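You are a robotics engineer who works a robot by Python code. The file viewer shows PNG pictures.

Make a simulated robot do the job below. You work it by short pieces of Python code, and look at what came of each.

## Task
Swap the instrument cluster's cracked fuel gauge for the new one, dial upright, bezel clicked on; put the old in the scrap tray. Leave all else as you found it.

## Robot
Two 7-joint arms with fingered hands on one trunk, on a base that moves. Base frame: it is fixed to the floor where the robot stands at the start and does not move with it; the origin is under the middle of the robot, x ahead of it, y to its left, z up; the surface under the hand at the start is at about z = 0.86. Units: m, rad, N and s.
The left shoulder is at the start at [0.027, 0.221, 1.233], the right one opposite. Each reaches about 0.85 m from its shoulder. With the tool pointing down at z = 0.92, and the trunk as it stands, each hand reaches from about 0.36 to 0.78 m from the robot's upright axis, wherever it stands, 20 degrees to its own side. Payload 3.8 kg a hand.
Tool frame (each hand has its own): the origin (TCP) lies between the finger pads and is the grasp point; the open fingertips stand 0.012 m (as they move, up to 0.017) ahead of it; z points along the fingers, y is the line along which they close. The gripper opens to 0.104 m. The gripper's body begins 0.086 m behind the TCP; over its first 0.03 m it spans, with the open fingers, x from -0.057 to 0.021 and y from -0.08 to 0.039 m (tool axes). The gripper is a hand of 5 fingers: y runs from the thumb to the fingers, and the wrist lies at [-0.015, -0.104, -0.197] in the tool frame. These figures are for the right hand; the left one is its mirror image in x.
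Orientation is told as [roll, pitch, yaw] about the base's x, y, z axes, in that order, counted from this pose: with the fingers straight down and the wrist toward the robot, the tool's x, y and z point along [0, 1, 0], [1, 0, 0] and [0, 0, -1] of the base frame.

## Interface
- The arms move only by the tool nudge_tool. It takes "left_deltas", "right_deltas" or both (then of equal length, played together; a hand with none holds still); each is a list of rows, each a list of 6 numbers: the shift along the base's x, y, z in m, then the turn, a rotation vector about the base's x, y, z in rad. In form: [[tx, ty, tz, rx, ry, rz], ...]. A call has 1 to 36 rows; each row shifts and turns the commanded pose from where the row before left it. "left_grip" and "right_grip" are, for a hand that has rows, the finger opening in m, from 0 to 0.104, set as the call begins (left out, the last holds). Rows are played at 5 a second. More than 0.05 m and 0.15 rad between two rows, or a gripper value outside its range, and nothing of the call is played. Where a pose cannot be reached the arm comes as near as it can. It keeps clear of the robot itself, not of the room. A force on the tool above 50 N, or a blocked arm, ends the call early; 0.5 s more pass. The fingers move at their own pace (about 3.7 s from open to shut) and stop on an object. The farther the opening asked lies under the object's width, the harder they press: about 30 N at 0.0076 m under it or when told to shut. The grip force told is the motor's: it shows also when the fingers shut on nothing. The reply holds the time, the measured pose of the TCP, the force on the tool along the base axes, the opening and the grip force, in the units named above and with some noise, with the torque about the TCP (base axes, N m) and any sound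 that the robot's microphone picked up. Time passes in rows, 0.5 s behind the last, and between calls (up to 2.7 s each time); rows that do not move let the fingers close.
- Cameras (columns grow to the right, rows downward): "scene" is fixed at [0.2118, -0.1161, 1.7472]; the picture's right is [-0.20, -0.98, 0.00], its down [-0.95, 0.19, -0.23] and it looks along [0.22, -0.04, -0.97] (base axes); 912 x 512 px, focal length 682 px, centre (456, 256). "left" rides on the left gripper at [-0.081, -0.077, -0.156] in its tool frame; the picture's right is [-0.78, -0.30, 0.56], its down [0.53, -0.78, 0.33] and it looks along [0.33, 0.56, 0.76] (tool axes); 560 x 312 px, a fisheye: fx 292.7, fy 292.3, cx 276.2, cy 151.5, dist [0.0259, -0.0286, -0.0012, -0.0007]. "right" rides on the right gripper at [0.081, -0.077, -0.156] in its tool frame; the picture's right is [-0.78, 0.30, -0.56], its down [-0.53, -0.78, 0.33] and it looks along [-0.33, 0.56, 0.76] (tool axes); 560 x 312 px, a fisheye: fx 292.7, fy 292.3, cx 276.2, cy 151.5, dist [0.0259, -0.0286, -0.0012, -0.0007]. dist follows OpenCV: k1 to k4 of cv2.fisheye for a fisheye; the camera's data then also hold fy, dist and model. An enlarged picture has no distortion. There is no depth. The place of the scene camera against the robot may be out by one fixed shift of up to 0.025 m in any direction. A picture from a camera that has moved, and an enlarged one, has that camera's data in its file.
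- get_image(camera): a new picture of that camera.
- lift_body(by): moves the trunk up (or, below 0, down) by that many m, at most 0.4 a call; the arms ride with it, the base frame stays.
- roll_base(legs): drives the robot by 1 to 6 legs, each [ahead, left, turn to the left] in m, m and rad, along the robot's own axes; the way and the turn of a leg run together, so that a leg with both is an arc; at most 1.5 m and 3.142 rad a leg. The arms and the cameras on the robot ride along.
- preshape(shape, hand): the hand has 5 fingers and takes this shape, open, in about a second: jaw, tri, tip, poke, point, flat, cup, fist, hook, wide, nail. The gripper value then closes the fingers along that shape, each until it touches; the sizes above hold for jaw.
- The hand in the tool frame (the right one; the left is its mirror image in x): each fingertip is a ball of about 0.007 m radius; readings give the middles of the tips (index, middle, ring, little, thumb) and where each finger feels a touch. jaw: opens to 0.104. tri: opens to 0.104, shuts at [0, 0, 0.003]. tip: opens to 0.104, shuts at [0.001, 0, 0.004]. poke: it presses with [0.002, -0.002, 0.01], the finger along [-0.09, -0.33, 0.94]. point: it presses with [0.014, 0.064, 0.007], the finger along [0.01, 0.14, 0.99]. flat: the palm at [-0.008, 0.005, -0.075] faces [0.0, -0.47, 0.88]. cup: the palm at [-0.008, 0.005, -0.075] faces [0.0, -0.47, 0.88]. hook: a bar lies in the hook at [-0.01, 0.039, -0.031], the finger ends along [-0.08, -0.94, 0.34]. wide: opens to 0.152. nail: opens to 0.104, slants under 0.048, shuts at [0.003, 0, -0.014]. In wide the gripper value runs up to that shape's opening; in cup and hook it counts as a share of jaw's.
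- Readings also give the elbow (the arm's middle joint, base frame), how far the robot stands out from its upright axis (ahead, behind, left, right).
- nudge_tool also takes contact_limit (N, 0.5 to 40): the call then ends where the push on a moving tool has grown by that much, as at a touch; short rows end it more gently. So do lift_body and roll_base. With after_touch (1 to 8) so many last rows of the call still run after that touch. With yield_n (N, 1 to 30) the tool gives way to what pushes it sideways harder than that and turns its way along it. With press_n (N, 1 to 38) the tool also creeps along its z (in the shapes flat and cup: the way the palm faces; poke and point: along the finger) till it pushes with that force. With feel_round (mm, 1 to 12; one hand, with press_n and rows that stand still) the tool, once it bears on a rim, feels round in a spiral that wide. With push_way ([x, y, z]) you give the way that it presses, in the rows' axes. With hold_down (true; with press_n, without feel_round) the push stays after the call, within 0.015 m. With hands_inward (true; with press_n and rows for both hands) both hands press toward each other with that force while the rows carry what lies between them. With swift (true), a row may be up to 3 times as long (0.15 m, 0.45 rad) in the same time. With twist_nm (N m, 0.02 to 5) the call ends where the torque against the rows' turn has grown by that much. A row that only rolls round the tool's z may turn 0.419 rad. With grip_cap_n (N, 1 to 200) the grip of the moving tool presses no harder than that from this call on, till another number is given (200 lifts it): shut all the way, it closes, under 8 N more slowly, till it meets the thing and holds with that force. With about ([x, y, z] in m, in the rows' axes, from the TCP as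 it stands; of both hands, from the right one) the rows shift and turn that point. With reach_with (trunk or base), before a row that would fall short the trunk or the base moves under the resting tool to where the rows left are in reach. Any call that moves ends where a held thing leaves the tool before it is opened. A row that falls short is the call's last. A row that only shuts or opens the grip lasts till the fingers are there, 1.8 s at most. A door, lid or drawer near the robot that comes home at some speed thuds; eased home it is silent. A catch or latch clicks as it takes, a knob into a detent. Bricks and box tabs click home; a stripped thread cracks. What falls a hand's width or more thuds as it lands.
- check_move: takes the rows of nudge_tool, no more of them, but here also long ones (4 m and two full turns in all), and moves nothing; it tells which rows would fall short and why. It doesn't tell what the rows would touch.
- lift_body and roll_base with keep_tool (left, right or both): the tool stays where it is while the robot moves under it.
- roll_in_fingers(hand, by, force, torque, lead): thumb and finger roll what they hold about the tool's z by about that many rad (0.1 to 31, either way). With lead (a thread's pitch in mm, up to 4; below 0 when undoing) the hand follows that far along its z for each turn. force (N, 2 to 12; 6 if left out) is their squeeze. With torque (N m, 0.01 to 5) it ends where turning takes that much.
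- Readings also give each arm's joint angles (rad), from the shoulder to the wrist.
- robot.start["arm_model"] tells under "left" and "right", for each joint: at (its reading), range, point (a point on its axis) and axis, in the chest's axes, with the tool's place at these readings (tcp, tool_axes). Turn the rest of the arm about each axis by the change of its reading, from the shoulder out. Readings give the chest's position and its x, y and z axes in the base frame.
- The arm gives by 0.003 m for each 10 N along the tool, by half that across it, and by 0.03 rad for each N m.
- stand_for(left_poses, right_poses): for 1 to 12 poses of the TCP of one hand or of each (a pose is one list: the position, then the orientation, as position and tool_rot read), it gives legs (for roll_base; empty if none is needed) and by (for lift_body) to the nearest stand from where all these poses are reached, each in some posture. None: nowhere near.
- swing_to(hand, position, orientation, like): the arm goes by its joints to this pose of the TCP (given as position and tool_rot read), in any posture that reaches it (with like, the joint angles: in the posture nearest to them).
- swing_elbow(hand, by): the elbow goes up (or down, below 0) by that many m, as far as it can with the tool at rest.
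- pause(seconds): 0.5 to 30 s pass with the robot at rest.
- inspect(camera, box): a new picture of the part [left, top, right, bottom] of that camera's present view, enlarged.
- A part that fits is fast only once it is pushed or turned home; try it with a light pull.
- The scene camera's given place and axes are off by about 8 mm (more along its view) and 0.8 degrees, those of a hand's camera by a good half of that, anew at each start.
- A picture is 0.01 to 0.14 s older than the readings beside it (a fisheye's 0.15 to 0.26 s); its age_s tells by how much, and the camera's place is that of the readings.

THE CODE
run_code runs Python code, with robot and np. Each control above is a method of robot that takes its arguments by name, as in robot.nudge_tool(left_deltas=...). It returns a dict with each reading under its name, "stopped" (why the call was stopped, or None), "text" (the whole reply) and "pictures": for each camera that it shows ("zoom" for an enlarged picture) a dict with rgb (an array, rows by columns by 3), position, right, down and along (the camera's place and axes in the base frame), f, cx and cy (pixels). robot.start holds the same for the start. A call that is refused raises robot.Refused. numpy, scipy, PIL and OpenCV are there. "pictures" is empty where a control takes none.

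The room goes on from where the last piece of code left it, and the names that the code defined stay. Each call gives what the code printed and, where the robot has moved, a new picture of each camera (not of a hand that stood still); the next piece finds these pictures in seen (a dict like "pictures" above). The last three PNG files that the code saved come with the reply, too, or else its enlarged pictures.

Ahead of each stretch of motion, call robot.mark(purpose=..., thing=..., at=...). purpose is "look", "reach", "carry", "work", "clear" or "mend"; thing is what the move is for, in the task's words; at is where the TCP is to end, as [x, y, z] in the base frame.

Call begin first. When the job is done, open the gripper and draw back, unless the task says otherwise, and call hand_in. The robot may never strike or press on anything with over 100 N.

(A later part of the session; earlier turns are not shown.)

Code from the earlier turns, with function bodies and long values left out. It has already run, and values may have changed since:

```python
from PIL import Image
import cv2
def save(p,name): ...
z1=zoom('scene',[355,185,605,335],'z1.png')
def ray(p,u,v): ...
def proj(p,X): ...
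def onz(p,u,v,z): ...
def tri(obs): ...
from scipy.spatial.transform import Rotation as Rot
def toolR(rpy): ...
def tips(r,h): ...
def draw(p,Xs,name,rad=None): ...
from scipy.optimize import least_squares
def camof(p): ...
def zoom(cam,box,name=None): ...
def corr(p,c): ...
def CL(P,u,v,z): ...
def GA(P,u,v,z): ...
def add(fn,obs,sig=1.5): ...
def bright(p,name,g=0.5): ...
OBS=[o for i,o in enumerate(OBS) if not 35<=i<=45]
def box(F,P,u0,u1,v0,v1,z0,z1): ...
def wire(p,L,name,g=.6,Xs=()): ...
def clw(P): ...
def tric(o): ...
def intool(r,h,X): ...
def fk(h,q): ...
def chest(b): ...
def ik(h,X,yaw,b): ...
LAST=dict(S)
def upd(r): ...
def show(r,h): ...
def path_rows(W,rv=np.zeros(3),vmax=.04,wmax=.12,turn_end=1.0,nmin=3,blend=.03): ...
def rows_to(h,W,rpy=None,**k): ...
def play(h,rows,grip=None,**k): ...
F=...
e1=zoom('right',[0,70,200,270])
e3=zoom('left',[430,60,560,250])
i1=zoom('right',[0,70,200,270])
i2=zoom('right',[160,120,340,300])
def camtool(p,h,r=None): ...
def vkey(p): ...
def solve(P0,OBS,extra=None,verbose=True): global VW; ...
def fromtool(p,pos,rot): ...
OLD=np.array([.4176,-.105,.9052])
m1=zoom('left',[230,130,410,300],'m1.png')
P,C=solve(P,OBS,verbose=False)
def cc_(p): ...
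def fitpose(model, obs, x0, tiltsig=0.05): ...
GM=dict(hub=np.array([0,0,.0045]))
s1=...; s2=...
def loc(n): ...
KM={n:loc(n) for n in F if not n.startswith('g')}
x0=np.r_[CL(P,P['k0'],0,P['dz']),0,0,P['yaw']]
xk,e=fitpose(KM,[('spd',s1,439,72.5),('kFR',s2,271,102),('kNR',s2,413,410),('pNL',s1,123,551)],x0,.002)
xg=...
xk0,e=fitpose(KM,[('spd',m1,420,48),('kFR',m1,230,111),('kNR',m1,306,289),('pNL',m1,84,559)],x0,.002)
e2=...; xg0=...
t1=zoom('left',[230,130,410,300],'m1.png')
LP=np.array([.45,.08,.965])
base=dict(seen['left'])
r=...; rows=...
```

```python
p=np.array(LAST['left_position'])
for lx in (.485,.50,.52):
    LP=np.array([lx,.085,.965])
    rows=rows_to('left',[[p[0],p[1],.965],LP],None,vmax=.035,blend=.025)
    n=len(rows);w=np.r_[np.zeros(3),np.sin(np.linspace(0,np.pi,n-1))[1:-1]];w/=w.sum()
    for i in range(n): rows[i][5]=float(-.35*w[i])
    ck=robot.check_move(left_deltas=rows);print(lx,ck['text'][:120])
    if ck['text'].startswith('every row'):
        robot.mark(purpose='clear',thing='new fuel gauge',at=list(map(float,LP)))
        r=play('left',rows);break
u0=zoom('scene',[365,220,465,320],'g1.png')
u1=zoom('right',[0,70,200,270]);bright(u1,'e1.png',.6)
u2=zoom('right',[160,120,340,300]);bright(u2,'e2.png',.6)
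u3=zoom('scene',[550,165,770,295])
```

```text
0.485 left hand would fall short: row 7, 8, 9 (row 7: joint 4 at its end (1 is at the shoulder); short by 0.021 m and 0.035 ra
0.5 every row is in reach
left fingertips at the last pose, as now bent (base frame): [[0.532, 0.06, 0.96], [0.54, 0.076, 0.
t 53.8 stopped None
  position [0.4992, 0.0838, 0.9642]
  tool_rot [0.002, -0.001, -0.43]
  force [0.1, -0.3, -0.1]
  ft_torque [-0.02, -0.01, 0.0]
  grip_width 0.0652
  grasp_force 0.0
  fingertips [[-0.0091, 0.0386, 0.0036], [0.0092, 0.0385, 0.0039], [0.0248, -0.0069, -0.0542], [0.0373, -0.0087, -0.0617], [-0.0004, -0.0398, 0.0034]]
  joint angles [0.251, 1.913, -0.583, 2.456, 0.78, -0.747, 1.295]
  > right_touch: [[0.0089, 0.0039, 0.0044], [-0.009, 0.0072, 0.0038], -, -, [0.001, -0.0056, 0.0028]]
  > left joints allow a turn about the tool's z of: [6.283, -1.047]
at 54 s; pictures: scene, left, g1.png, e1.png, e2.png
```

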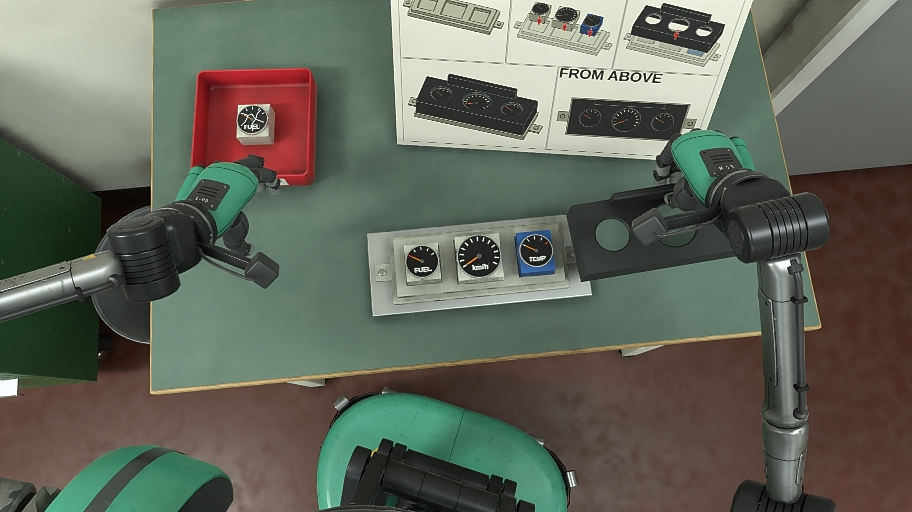

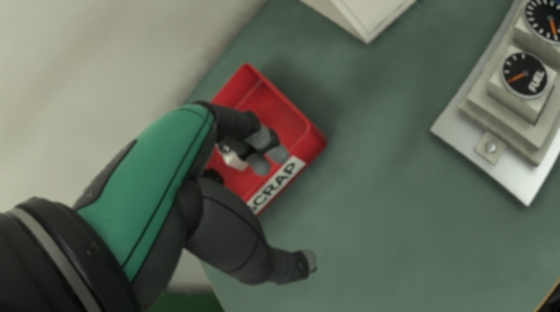

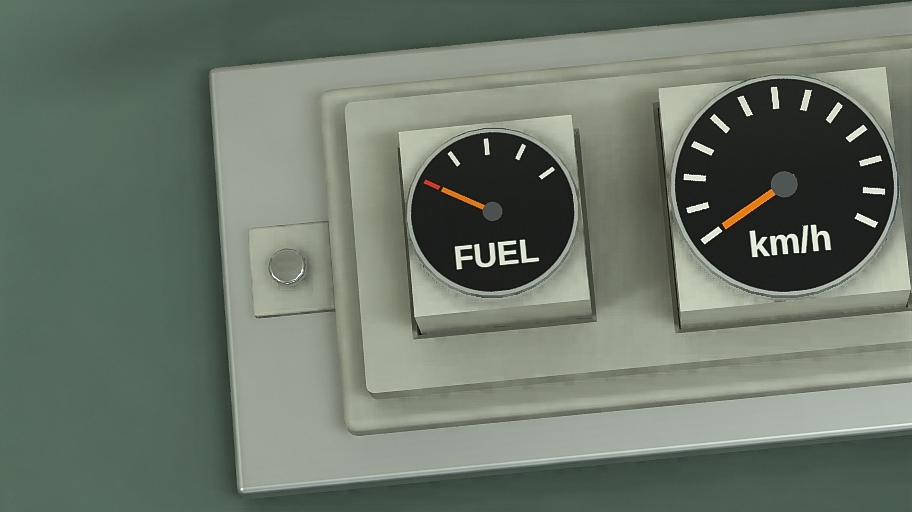

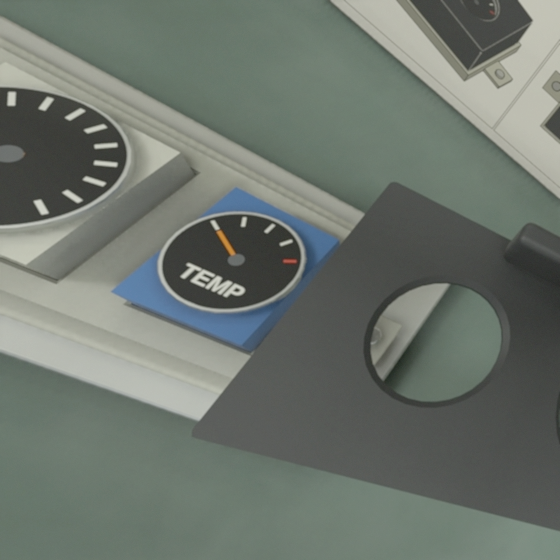

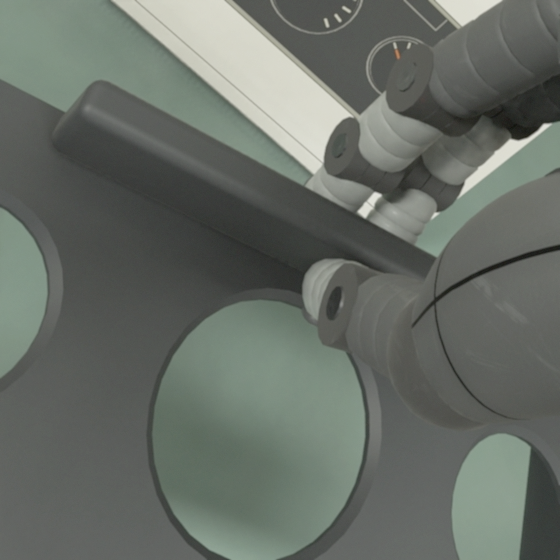

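```python
from scipy.ndimage import map_coordinates,gaussian_filter
bu,bv,bH=P['bu'],P['bv'],P['bz']-P['lbz'];hH=P['hoz']-P['bz']
def L_(u,v,z): return np.array([v,-u,z])
def seg(a,b,n=25): return lambda s: np.linspace(L_(*a),L_(*b),n)
def circ(u0,k,a0=0,a1=360,n=48):
    a=np.radians(np.linspace(a0,a1,n,endpoint=False))
    return lambda s: np.c_[s[k]*np.sin(a),-(u0+s[k]*np.cos(a)),np.full(n,-s[2])]
def projN(q,X):
    d=X-q['position'];z=d@q['along'];return np.c_[q['cx']+q['f']*(d@q['right'])/z,q['cy']+q['f']*(d@q['down'])/z]
def place(x,X): return x[:3]+Rot.from_euler('xyz',x[3:6]).apply(X)
def edgefit(items,x0,s0,cams=None,wins=(10,6,4,3),ssig=.001,thr=2.):
    x=np.r_[x0,s0];ims={};cams=dict(cams or {})
    for p,fn in items:
        if id(p) not in ims:
            ims[id(p)]=gaussian_filter(np.asarray(p['rgb'],float)[...,1],.8);cams.setdefault(id(p),cc_(p))
    for w in wins:
        M=[]
        for p,fn in items:
            U=projN(cams[id(p)],place(x,fn(x[6:])));t=np.gradient(U,axis=0);nrm=np.c_[-t[:,1],t[:,0]];nrm/=np.linalg.norm(nrm,axis=1)[:,None]
            o=np.arange(-w,w+.01,.25);Q=U[:,None]+o[None,:,None]*nrm[:,None];im=ims[id(p)]
            g=np.abs(np.gradient(map_coordinates(im,[Q[...,1],Q[...,0]],order=3,mode='nearest'),.25,axis=1));k=g.argmax(1)
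            ok=(g.max(1)>thr)&(k>0)&(k<len(o)-1)&(U[:,0]>4)&(U[:,1]>4)&(U[:,0]<im.shape[1]-5)&(U[:,1]<im.shape[0]-5)
            M.append((U+o[k][:,None]*nrm,nrm,ok))
        def f(x): return np.concatenate([(((projN(cams[id(p)],place(x,fn(x[6:])))-m[0])*m[1]).sum(1))[m[2]] for (p,fn),m in zip(items,M)]+[(x[6:]-s0)/ssig])
        s=least_squares(f,x,loss='cauchy',f_scale=max(1,w/3),x_scale=.01);x=s.x
    print('edges',len(s.fun),'med',np.median(np.abs(s.fun)).round(2),'sd',np.sqrt(np.diag(np.linalg.inv(s.jac.T@s.jac)))[:6])
    return x[:6],x[6:],cams
def showfit(items,x,s,p,name,cams):
    im=np.ascontiguousarray((255*(np.asarray(p['rgb'])/255.)**.6).astype(np.uint8))
    for q,fn in items:
        if q is p:
            for u in projN(cams[id(p)],place(x,fn(s))):
                if np.abs(u).max()<2000: cv2.circle(im,(int(u[0]*16),int(u[1]*16)),16,(255,255,0),-1,cv2.LINE_AA,4)
    Image.fromarray(im).save(name)
BM=dict(FL=L_(-bu,bv,0),NL=L_(-bu,-bv,0),bNL=L_(-bu,-bv,-bH),bFL=L_(-bu,bv,-bH),FR=L_(bu,bv,0),NR=L_(bu,-bv,0),bNR=L_(bu,-bv,-bH),fu=L_(-.074,0,-.002),sp=L_(0,0,-.002),te=L_(.074,0,-.002),hT=L_(-P['hu'],bv,hH))
xb,e=fitpose(BM,[('FL',u1,392,180),('NL',u1,190,435),('fu',u1,437,342),('sp',u2,259,431),('FL',u3,107,159),('NL',u3,166,433),('bNL',u3,144,461),('fu',u3,268,275),('hT',u3,270,111)],np.r_[.39,-.41,.985,0,0,-.05],.5);print(xb,e)
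E=dict(left=seg((-bu,-bv+.004,-.0003),(-bu,bv-.004,-.0003)),farL=seg((-bu+.004,bv,-.0004),(-.076,bv,-.0004),15),near=seg((-bu+.004,-bv,-.001),(-.02,-bv,-.001)),
       nearB=seg((-bu+.004,-bv,-bH),(.06,-bv,-bH),40),leftB=seg((-bu,-bv+.004,-bH),(-bu,bv-.004,-bH)),fu=circ(-.074,0),sp=circ(0,1,100,380),te=circ(.074,0,100,250,20))
items=[(u1,E[k]) for k in ('left','farL','near','fu')]+[(u2,E[k]) for k in ('fu','sp','te')]+[(u3,E[k]) for k in ('farL','nearB','leftB','fu')]
xb,sb,cams=edgefit(items,xb,np.array([.0188,.0255,.002]),ssig=.002);print(xb,sb)
for p,n in ((u1,'e1.png'),(u2,'e2.png'),(u3,'e3.png')): showfit(items,xb,sb,p,n,cams)
print(LAST['right_position'],LAST['right_tool_rot'],CL(P,0,0,P['bz']),P['yaw'])
```

```text
[ 0.3863 -0.4074  0.9873  0.0288  0.0341 -0.0349] 4.828737330495187
edges 306 med 0.25 sd [0.     0.     0.0002 0.0017 0.0026 0.0006]
[ 0.3876 -0.4072  0.9923  0.0084  0.0447 -0.0246] [0.0197 0.0267 0.0041]
[0.4262, -0.4099, 1.0031] [-0.002, 0.003, -0.088] [ 0.4103 -0.1786  0.9206] -0.09524422571891471
at 54 s; pictures: e1.png, e2.png, e3.png
```

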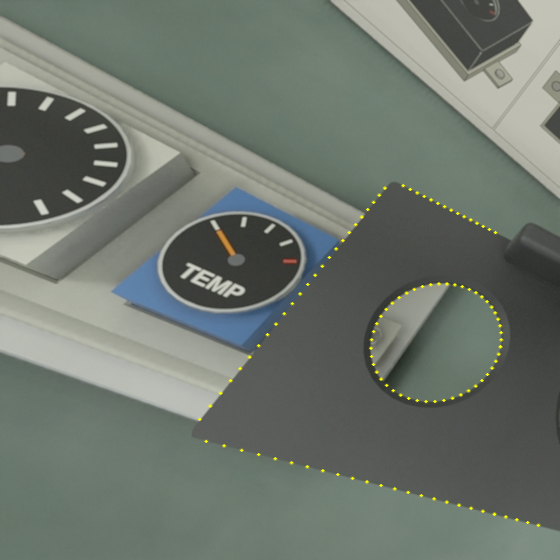

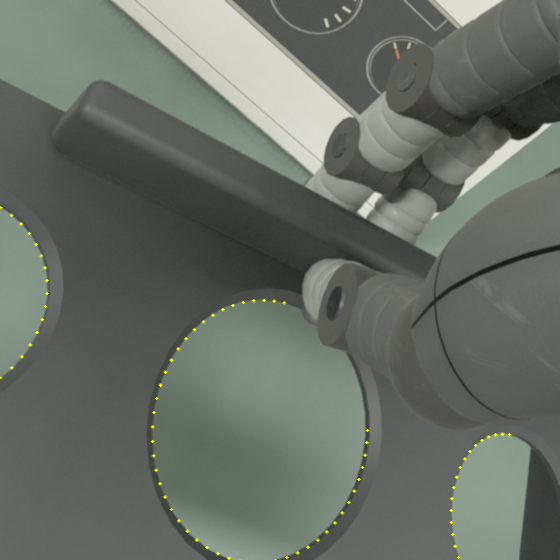

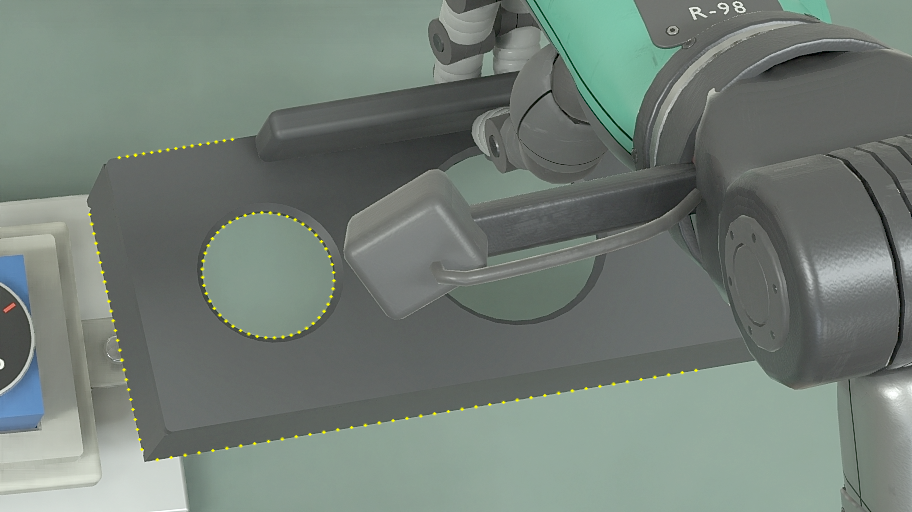

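```python
def ritems(a,b): return [(a,E[k]) for k in ('left','farL','near','fu')]+[(b,E[k]) for k in ('fu','sp','te')]
x,s,_=edgefit(ritems(u1,u2),xb,sb,ssig=.001);print('u',x,s)
xi,e=fitpose(BM,[('FL',i1,410,174),('NL',i1,208,406),('fu',i1,445,331),('sp',i2,263,429)],xb,.02)
x,s,_=edgefit(ritems(i1,i2),xi,sb,ssig=.001);print('i',x,s)
xe=np.r_[CL(P,0,0,P['bz']),0,0,P['yaw']]
it=[(e1,E[k]) for k in ('left','farL','near')]+[(e3,E[k]) for k in ('leftB','farL')]+[(z1,E[k]) for k in ('nearB','left','farL')]
x,s,cams=edgefit(it,xe,sb,wins=(6,4,3));print('e',x,xe)
it=[(e1,E[k]) for k in ('left','farL','near','fu')]+[(e2,E[k]) for k in ('fu','sp','te')]
x,s,cams=edgefit(it,xe,sb,wins=(5,4,3),thr=1.5,ssig=.0001);print('e2',x,s)
showfit(it,x,s,e2,'e2.png',cams);showfit(it,x,s,e1,'e1.png',cams)
v1=zoom('left',[420,20,560,215],'v1.png')
for n in ('fuel','pFL','pNL','pinL','dFL','dNL'): print(n,proj(cc_(v1),F[n](P)))
```

```text
edges 178 med 0.27 sd [0.0001 0.0001 0.0004 0.0033 0.0066 0.0008]
u [ 0.3876 -0.4072  0.9923  0.0038  0.0281 -0.0244] [0.0198 0.0266 0.0042]
edges 189 med 0.28 sd [0.0001 0.0001 0.0004 0.0035 0.0065 0.0008]
i [ 0.3881 -0.4107  0.9916 -0.0196  0.0196 -0.0791] [0.0198 0.0266 0.0043]
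edges 172 med 0.25 sd [0.0001 0.0001 0.0003 0.0049 0.0033 0.0012]
e [ 0.41   -0.1786  0.9246 -0.0167  0.0108 -0.0971] [ 0.4103 -0.1786  0.9206  0.      0.     -0.0952]
Traceback (most recent call last):
  File "code37", line 10, in <module>
    x,s,cams=edgefit(it,xe,sb,wins=(5,4,3),thr=1.5,ssig=.0001);print('e2',x,s)
             ~~~~~~~^^^^^^^^^^^^^^^^^^^^^^^^^^^^^^^^^^^^^^^^^^
  File "code36", line 16, in edgefit
    ims[id(p)]=gaussian_filter(np.asarray(p['rgb'],float)[...,1],.8);cams.setdefault(id(p),cc_(p))
                                          ~^^^^^^^
IndexError: invalid index to scalar variable.
at 54 s; pictures: none, as the robot has not moved
```

```python
Rb=Rot.from_euler('xyz',[.012,.026,-.0245]);Rt=Rot.from_euler('z',P['yaw']);dR=Rt*Rb.inv()
p=np.array(LAST['right_position']);Bt=CL(P,0,0,.944)
tgt=Bt+dR.apply(p-xb[:3]);print(tgt,dR.as_rotvec())
rows=path_rows([p,[tgt[0],tgt[1],p[2]],tgt],dR.as_rotvec(),vmax=.025,turn_end=.7,blend=.02)
ck=robot.check_move(right_deltas=rows);print(len(rows),ck['text'])
robot.mark(purpose='carry',thing='bezel',at=list(map(float,tgt-[0,0,.02])))
if ck['text'].startswith('every row'):
    r=play('right',rows)
    w1=zoom('right',[0,70,200,270]);bright(w1,'e1.png',.6)
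    w2=zoom('right',[160,120,340,300])
    w3=zoom('left',[420,20,560,215]);bright(w3,'e2.png',.7)
    w4=zoom('scene',[355,185,605,335]);bright(w4,'e3.png',.6)
```

```text
[ 0.4483 -0.1839  0.9558] [-0.0135 -0.0252 -0.0706]
17 every row is in reach
right fingertips at the last pose, as now bent (base frame): [[0.459, -0.177, 0.953], [0.457, -0.194, 0.954], [0.439, -0.207, 1.024], [0.435, -0.218, 1.029], [0.439, -0.182, 0.954]]
t 57.5 stopped None
  position [0.4481, -0.1839, 0.9562]
  tool_rot [-0.013, -0.026, -0.153]
  force [0.6, 0.0, -1.3]
  ft_torque [-0.01, -0.01, 0.02]
  grip_width 0.0032
  grasp_force 15.6
  fingertips [[0.0096, 0.0092, 0.0049], [-0.0089, 0.0106, 0.0043], [-0.0246, -0.0038, -0.0657], [-0.0373, -0.0063, -0.0709], [0.0006, -0.0105, 0.0032]]
  joint angles [0.759, 0.25, -0.976, 1.922, 0.29, -1.567, 0.747]
  > right_touch: [[0.0092, 0.0035, 0.0037], [-0.0093, 0.0059, 0.0041], -, -, [0.0006, -0.0052, 0.003]]
  > right joints allow a turn about the tool's z of: [0.873, -3.665]
at 58 s; pictures: scene, right, e1.png, e2.png, e3.png
```

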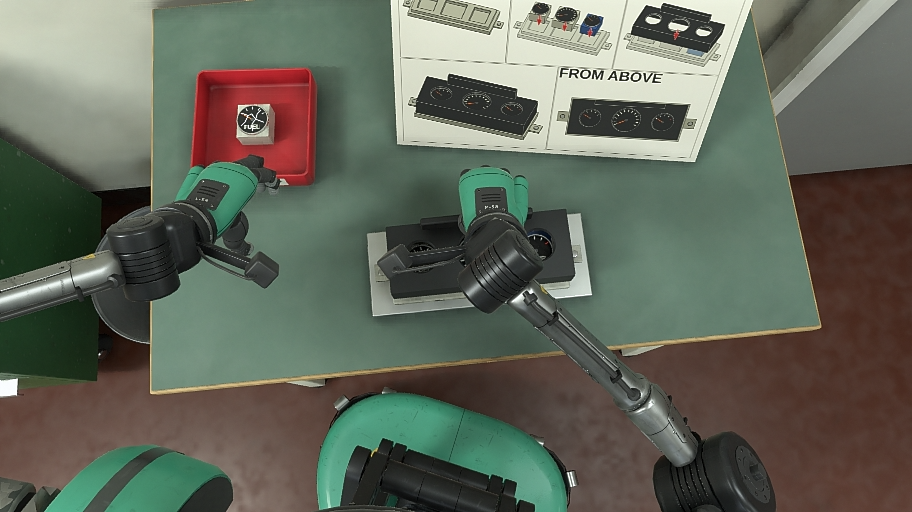

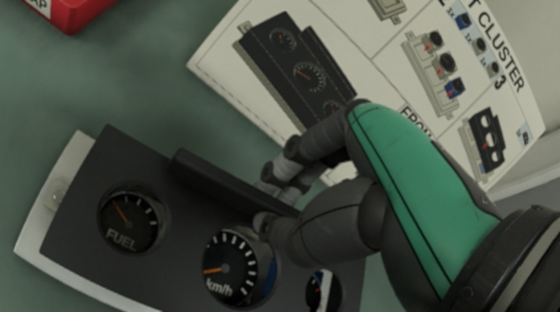

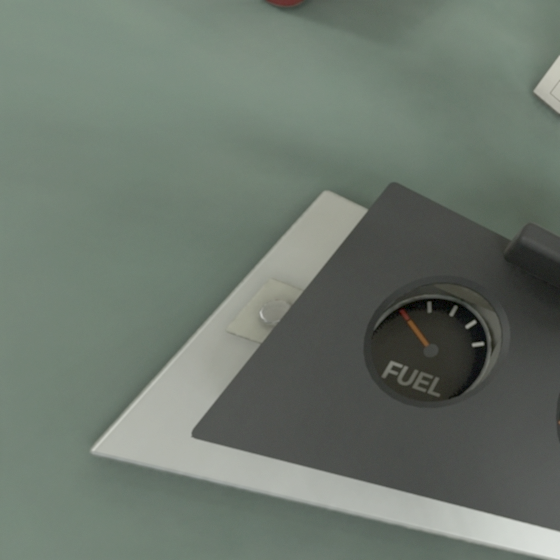

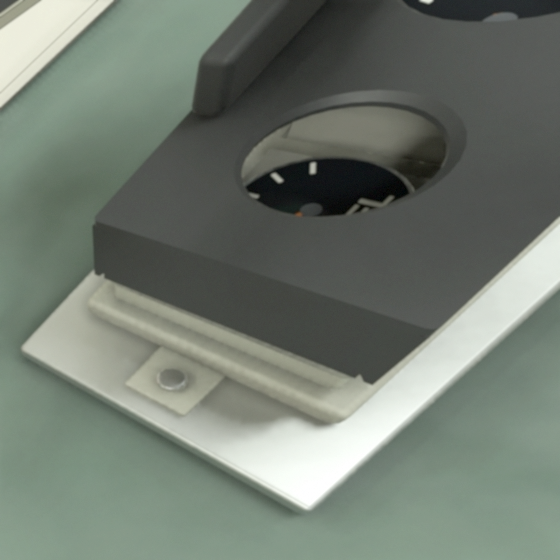

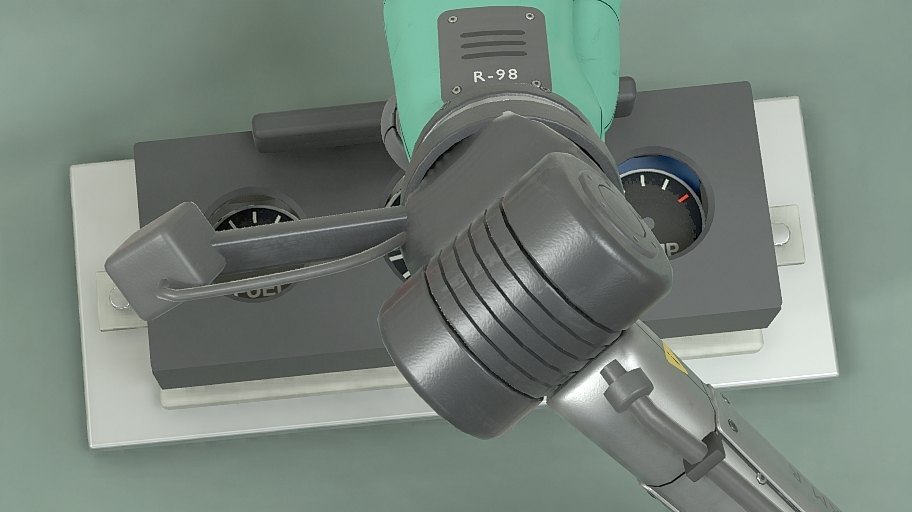

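```python
add(F['pFL'],[(w1,326,189),(w3,20,349)]);add(F['pNL'],[(w1,89,451),(w3,308,511)]);add(F['pinL'],[(w3,171,377)]);add(F['fuel'],[(w1,431,350)],2)
add(F['pFL'],[(e3,98,262)]);add(F['pNL'],[(e3,254,472)]);add(F['fuel'],[(e3,402,251)],1)
P,C=solve(P,OBS,verbose=False)
def cv_(p): return corr(p,C[p['cam']]+VW.get(vkey(p),np.zeros(6)))
print([VW.get(vkey(p)) for p in (w1,w3,e1,e3)])
E.update(right=seg((bu,-bv+.004,-.0003),(bu,bv-.004,-.0003)),farR=seg((.08,bv,-.0004),(bu-.004,bv,-.0004),15),nearBL=seg((-bu+.004,-bv,-bH),(-.03,-bv,-bH)),nearBR=seg((.078,-bv,-bH),(bu-.004,-bv,-bH),15),
  leftF=seg((-bu,.018,-.0003),(-bu,bv-.003,-.0003),10),leftN=seg((-bu,-bv+.003,-.0003),(-bu,-.028,-.0003),8),nearL=seg((-bu+.004,-bv,-.0004),(-.075,-bv,-.0004),15),vFL=seg((-bu+.0003,bv-.0003,-.004),(-bu+.0003,bv-.0003,-bH+.004),10))
def allit(rg,lf,sn): return [(rg,E[k]) for k in ('left','farL','near')]+[(lf,E[k]) for k in ('leftB','farL','vFL')]+[(sn,E[k]) for k in ('nearBL','nearBR','leftF','leftN','farL','farR','right')]
xe=np.r_[CL(P,0,0,P['bz']),0,0,P['yaw']]
it=allit(e1,e3,z1);xs,s,cams=edgefit(it,xe,sb,cams={id(p):cv_(p) for p in (e1,e3,z1)},wins=(6,4,3));print('seated',xs,xe)
it=allit(w1,w3,w4);xw,s,cams=edgefit(it,xe+[0,0,.021,0,0,0],sb,cams={id(p):cv_(p) for p in (w1,w3,w4)},wins=(12,8,5,3));print('now',xw);print('to go',xs-xw)
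for p,n in ((w1,'e1.png'),(w3,'e2.png'),(w4,'e3.png')): showfit(it,xw,s,p,n,cams)
```

```text
[array([-0.0002,  0.0008, -0.0008, -0.0005, -0.0005, -0.0004]), array([ 0.0006,  0.0007,  0.0002, -0.0001,  0.0003,  0.0006]), array([-0.0006, -0.0001,  0.0008, -0.0001, -0.0002,  0.0008]), array([-0.0008, -0.0006,  0.0009,  0.0007, -0.001 , -0.0002])]
edges 230 med 0.27 sd [0.0001 0.0001 0.0002 0.0033 0.0031 0.0008]
seated [ 0.4103 -0.1784  0.9222  0.0001  0.0037 -0.0942] [ 0.4104 -0.1786  0.9208  0.      0.     -0.0951]
edges 222 med 0.34 sd [0.0001 0.0001 0.0002 0.0035 0.003  0.0009]
now [ 0.4113 -0.179   0.9435  0.0127  0.0157 -0.0868]
to go [-0.001   0.0006 -0.0212 -0.0127 -0.012  -0.0074]
at 58 s; pictures: e1.png, e2.png, e3.png
```

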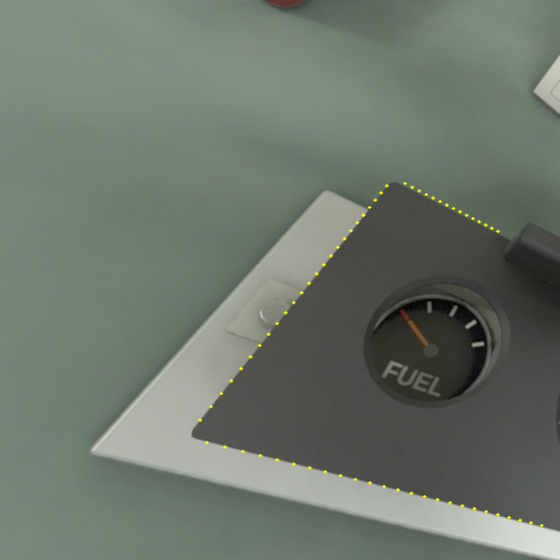

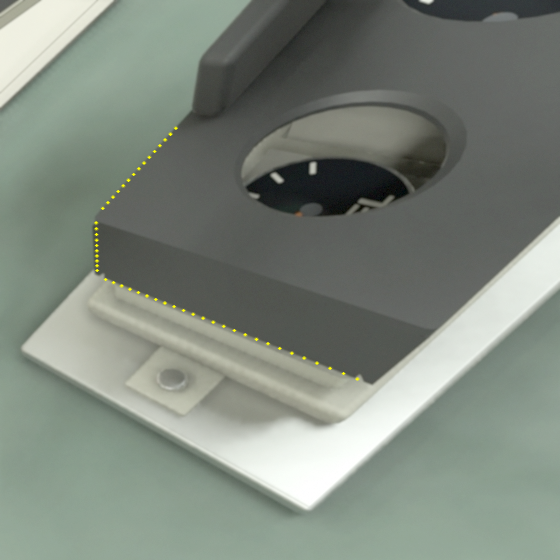

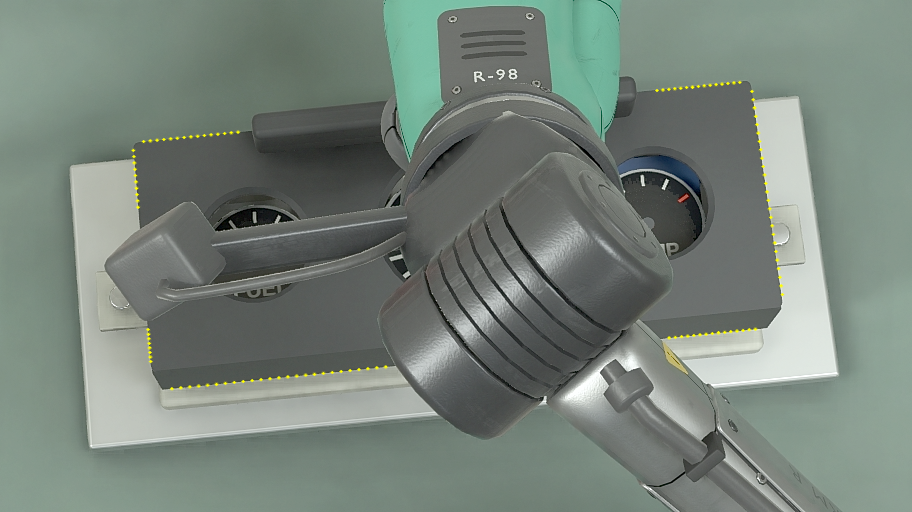

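```python
dR=Rot.from_euler('xyz',xs[3:])*Rot.from_euler('xyz',xw[3:]).inv();p=np.array(LAST['right_position'])
d=xs[:3]+dR.apply(p-xw[:3])-p;rv=dR.as_rotvec();print(d,rv)
SEAT=p+d
rows=[[float(d[0]/3),float(d[1]/3),-.002]+list(map(float,rv/3))]*3+[[0,0,-.0015,0,0,0]]*12
r=play('right',rows,contact_limit=5)
def look_bezel(x0):
    a=zoom('right',[0,70,200,270]);b=zoom('left',[420,20,560,215]);c=zoom('scene',[355,185,605,335])
    cams={id(a):corr(a,C['right']+VW[vkey(w1)]),id(b):cv_(w3),id(c):cv_(c)}
    it=allit(a,b,c);x,s,cams=edgefit(it,x0,sb,cams=cams,wins=(10,7,5,3));print('off seat',x-xs)
    bright(a,'e1.png',.6);bright(b,'e2.png',.7);bright(c,'e3.png',.6)
    return x
xn_=look_bezel(xs+np.r_[np.array(LAST['right_position'])-SEAT,0,0,0])
```

```text
[-0.0012  0.0005 -0.0208] [-0.0137 -0.0108 -0.0073]
t 61.3 stopped stopped in row 15 (right hand): the force on the tool changed by as much as was asked; the commanded pose now lies on the row's line, as far along as the tool got
  position [0.4482, -0.1821, 0.9366]
  tool_rot [-0.02, -0.037, -0.163]
  force [-0.1, 0.7, 0.0]
  ft_torque [-0.02, -0.04, 0.01]
  grip_width 0.0039
  grasp_force 14.8
  fingertips [[0.0096, 0.0092, 0.0049], [-0.0101, 0.0109, 0.0043], [-0.0246, -0.0038, -0.0657], [-0.0373, -0.0063, -0.0709], [0.0006, -0.0105, 0.0032]]
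  joint angles [0.726, 0.262, -1.002, 1.913, 0.243, -1.527, 0.764]
  > right_touch: [[0.0087, 0.0047, 0.0043], [-0.0099, 0.0058, 0.004], -, -, [-0.0001, -0.0045, 0.0029]]
  > right joints allow a turn about the tool's z of: [0.873, -3.665]
  > heard: snap
  > stopped in row 15 (right hand): the force on the tool changed by as much as was asked; the commanded pose now lies on the row's line, as far along as the tool got
edges 191 med 0.21 sd [0.0001 0.0001 0.0002 0.0036 0.0044 0.001 ]
off seat [ 0.0003  0.0002  0.0008 -0.0021  0.0132 -0.0028]
at 61 s; pictures: scene, right, e1.png, e2.png, e3.png
```

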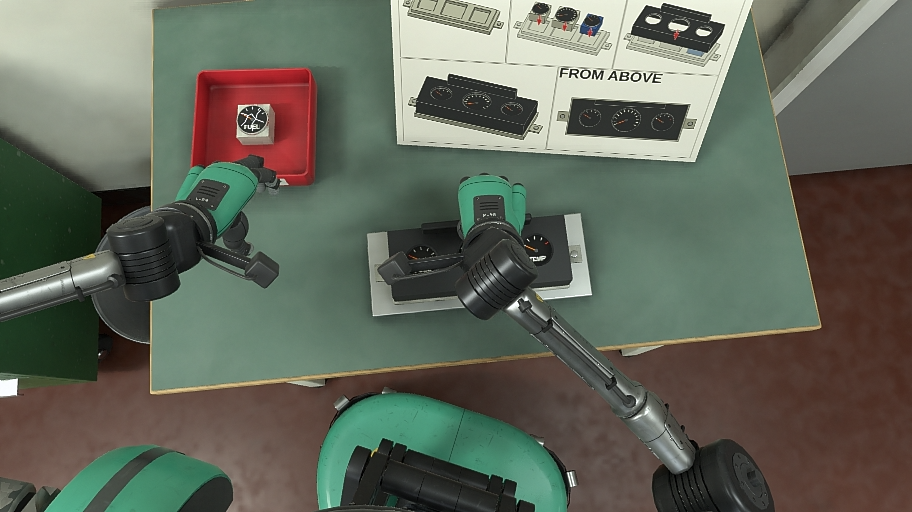

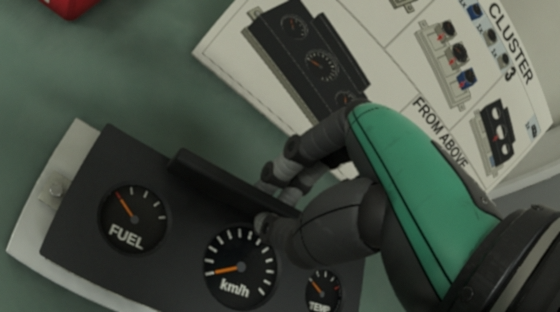

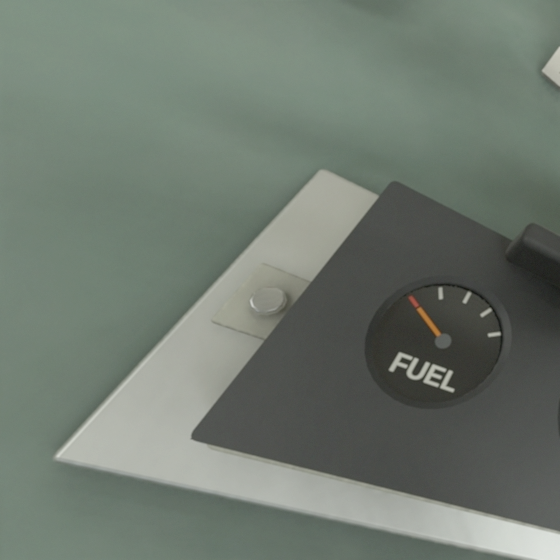

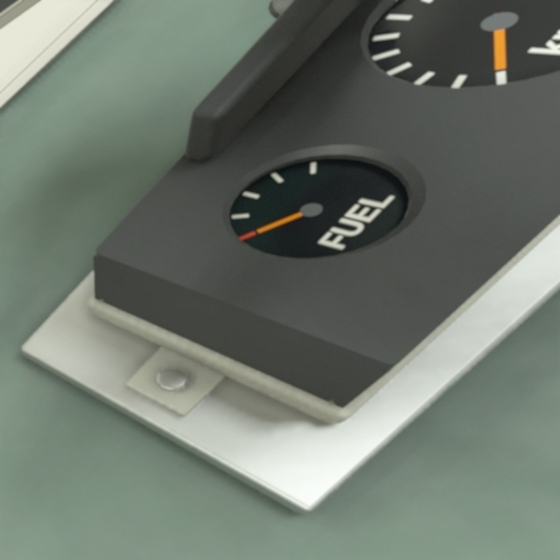

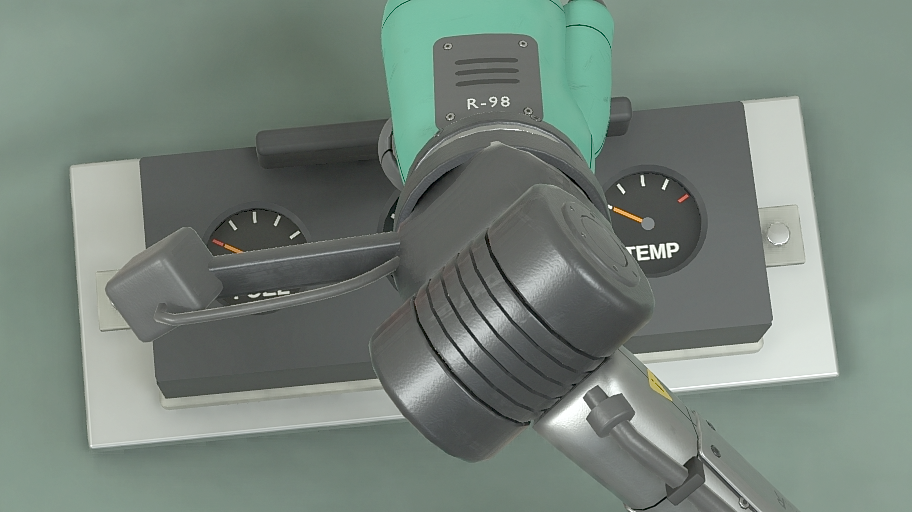

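```python
robot.mark(purpose='work',thing='bezel',at=list(map(float,LAST['right_position'])))
r=play('right',[[0,0,-.0008,0,0,0]]*6,contact_limit=9)
r=play('right',[[0,0,.0004,0,0,0]]*10,contact_limit=float(max(0,r['right_force'][2])+3))
xn_=look_bezel(xs)
```

```text
t 63.3 stopped stopped in row 6 (right hand): the force on the tool changed by as much as was asked; the commanded pose now lies on the row's line, as far along as the tool got
  position [0.4484, -0.1821, 0.9363]
  tool_rot [-0.021, -0.038, -0.162]
  force [0.5, -0.3, 1.4]
  ft_torque [0.01, -0.04, -0.02]
  grip_width 0.0042
  grasp_force 14.6
  fingertips [[0.0085, 0.0093, 0.0042], [-0.0101, 0.0109, 0.0043], [-0.0246, -0.0038, -0.0657], [-0.0373, -0.0063, -0.0709], [0.0006, -0.0105, 0.0032]]
  joint angles [0.724, 0.26, -1.002, 1.911, 0.241, -1.525, 0.764]
  > right_touch: [[0.0087, 0.0043, 0.0041], [-0.0101, 0.0063, 0.0032], -, -, [-0.0001, -0.0049, 0.003]]
  > right joints allow a turn about the tool's z of: [0.873, -3.665]
  > stopped in row 6 (right hand): the force on the tool changed by as much as was asked; the commanded pose now lies on the row's line, as far along as the tool got
t 65.7 stopped stopped in row 9 (right hand): the force on the tool changed by as much as was asked; the commanded pose now lies on the row's line, as far along as the tool got
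  position [0.4482, -0.1822, 0.9367]
  tool_rot [-0.023, -0.037, -0.163]
  force [0.9, -1.5, -2.0]
  ft_torque [-0.01, -0.03, 0.01]
  grip_width 0.0038
  grasp_force 14.7
  fingertips [[0.0085, 0.0093, 0.0042], [-0.0084, 0.0101, 0.0032], [-0.0246, -0.0038, -0.0657], [-0.0373, -0.0063, -0.0709], [0.0006, -0.0105, 0.0032]]
  joint angles [0.723, 0.26, -1.0, 1.915, 0.241, -1.527, 0.763]
  > right_touch: [[0.0087, 0.0042, 0.0045], [-0.0091, 0.0052, 0.0042], -, -, [-0.0002, -0.005, 0.0025]]
  > right joints allow a turn about the tool's z of: [0.873, -3.665]
  > stopped in row 9 (right hand): the force on the tool changed by as much as was asked; the commanded pose now lies on the row's line, as far along as the tool got
edges 190 med 0.22 sd [0.0001 0.0001 0.0002 0.0037 0.0043 0.001 ]
off seat [ 0.0003  0.0002  0.0007 -0.0028  0.0132 -0.0029]
at 66 s; pictures: scene, e1.png, e2.png, e3.png
```

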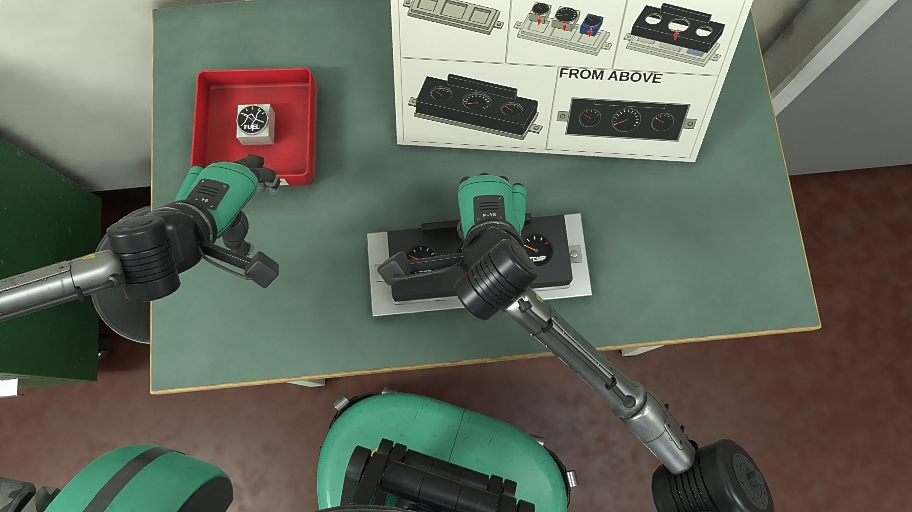

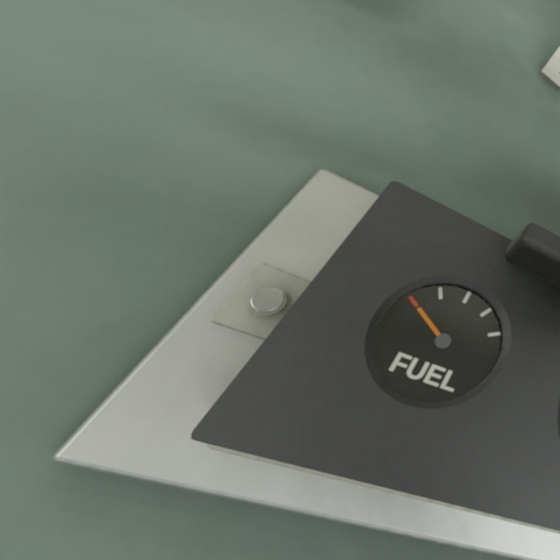

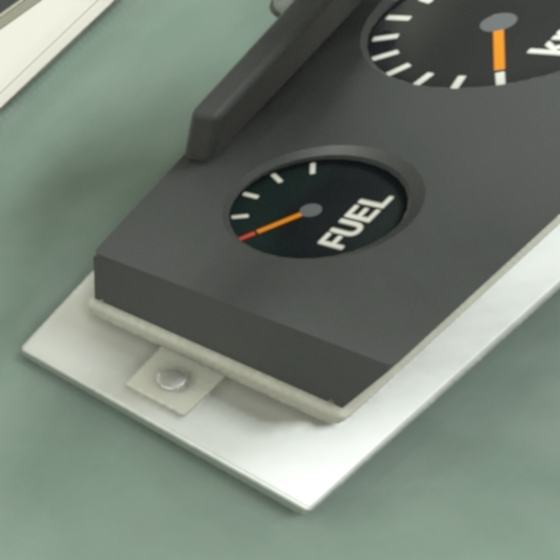

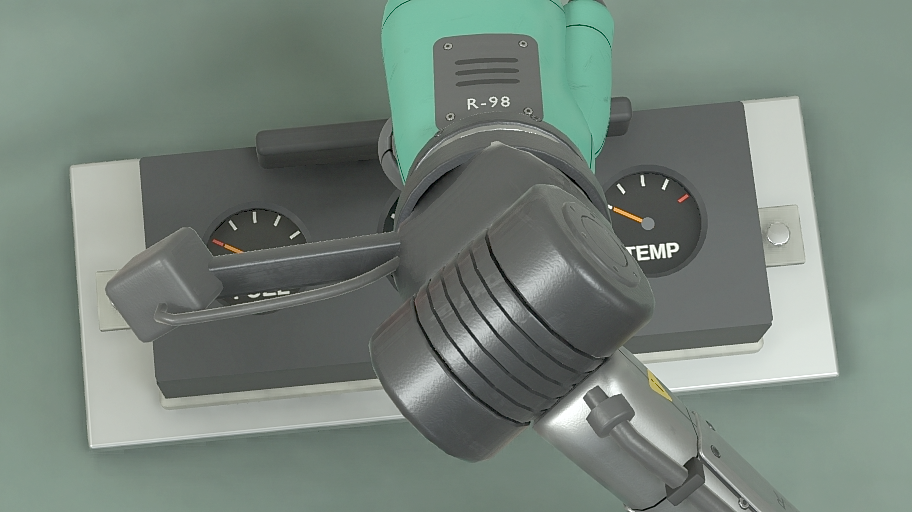

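```python
END=np.array([.44,-.36,1.04])
robot.mark(purpose='clear',thing='bezel',at=list(map(float,END)))
r=play('right',[[0]*6],grip=.03)
if r['right_grip_width']>.022:
    p=np.array(LAST['right_position'])
    rows=rows_to('right',[[p[0],p[1],1.01],END],None,vmax=.035,blend=.03)
    ck=robot.check_move(right_deltas=rows);print(ck['text'][:100])
    if ck['text'].startswith('every row'): r=play('right',rows,grip=.06)
y1=zoom('scene',[355,185,605,335],'y1.png')
df=np.abs(np.asarray(y1['rgb'],float)-np.asarray(z1['rgb'],float));Image.fromarray(np.clip(df*3,0,255).astype(np.uint8)).save('df.png')
y2=zoom('scene',[140,0,340,200],'y2.png')
```

```text
t 67.3 stopped None
  position [0.4471, -0.1825, 0.9378]
  tool_rot [-0.023, -0.037, -0.163]
  force [0.7, 0.7, -0.5]
  ft_torque [0.0, -0.01, -0.03]
  grip_width 0.03
  grasp_force 0.0
  fingertips [[0.0094, 0.0222, 0.0041], [-0.0094, 0.0215, 0.0038], [-0.0254, -0.0067, -0.0556], [-0.036, -0.0087, -0.0622], [-0.0003, -0.0238, 0.0032]]
  joint angles [0.724, 0.26, -1.0, 1.915, 0.243, -1.531, 0.763]
  > left_mean force: [0.22, 0.0, 0.05]
  > right_mean force: [0.58, -0.1, -0.62]
  > right joints allow a turn about the tool's z of: [0.873, -3.665]
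every row is in reach
right fingertips at the last pose, as now bent (base frame): [[0.464, -0.356, 
t 69.9 stopped None
  position [0.4406, -0.3614, 1.0384]
  tool_rot [-0.023, -0.037, -0.163]
  force [-0.6, 0.0, -0.5]
  ft_torque [0.01, 0.02, 0.02]
  grip_width 0.0579
  grasp_force 0.0
  fingertips [[0.0087, 0.0364, 0.0031], [-0.0088, 0.0372, 0.0039], [-0.0254, -0.0067, -0.0556], [-0.036, -0.0087, -0.0622], [-0.0011, -0.0368, 0.002]]
  joint angles [0.827, 0.518, -0.606, 1.923, 0.637, -1.566, 0.428]
  > right joints allow a turn about the tool's z of: [0.873, -3.142]
at 70 s; pictures: scene, right, y1.png, df.png, y2.png
```

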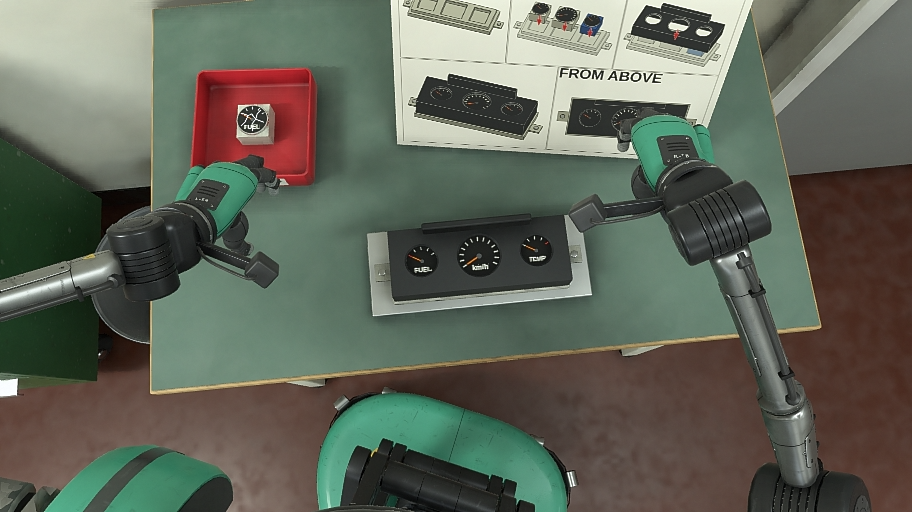

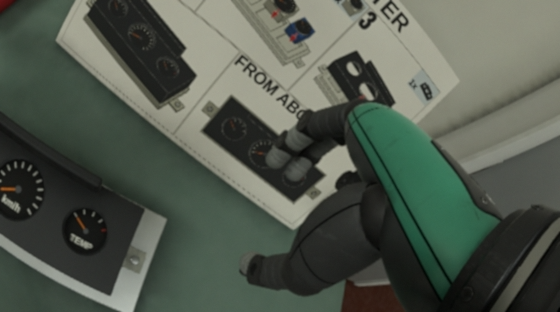

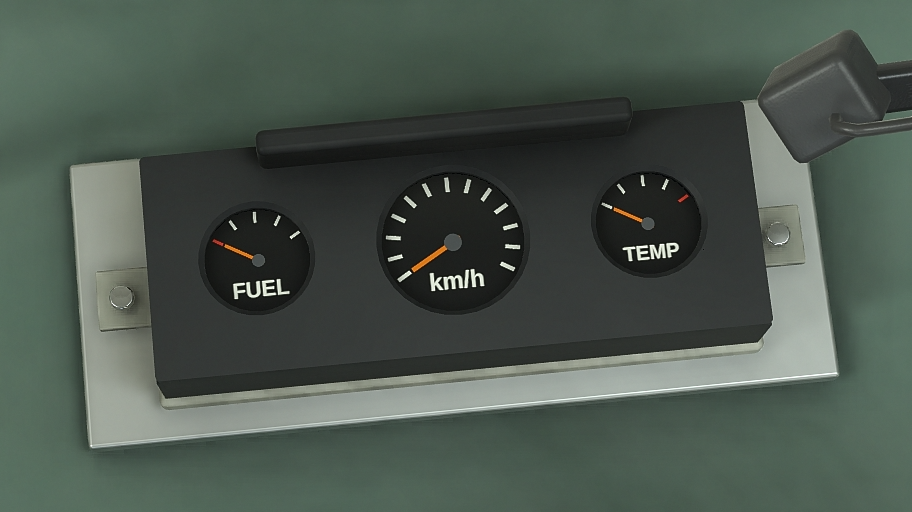

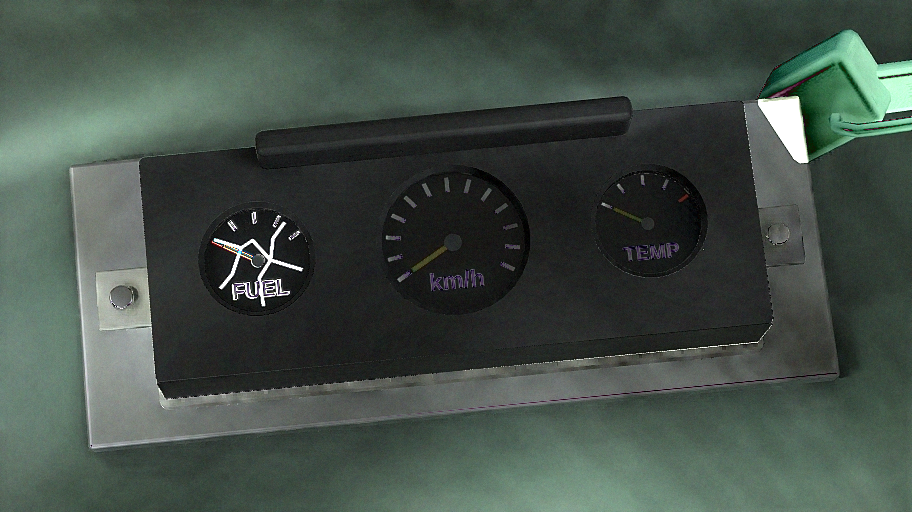

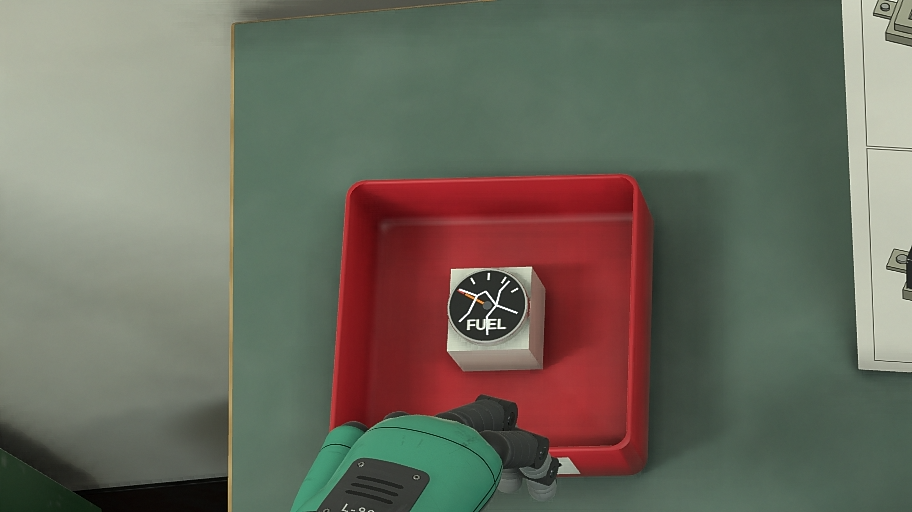

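Request:
hand_in()

```text
Handed in.
```

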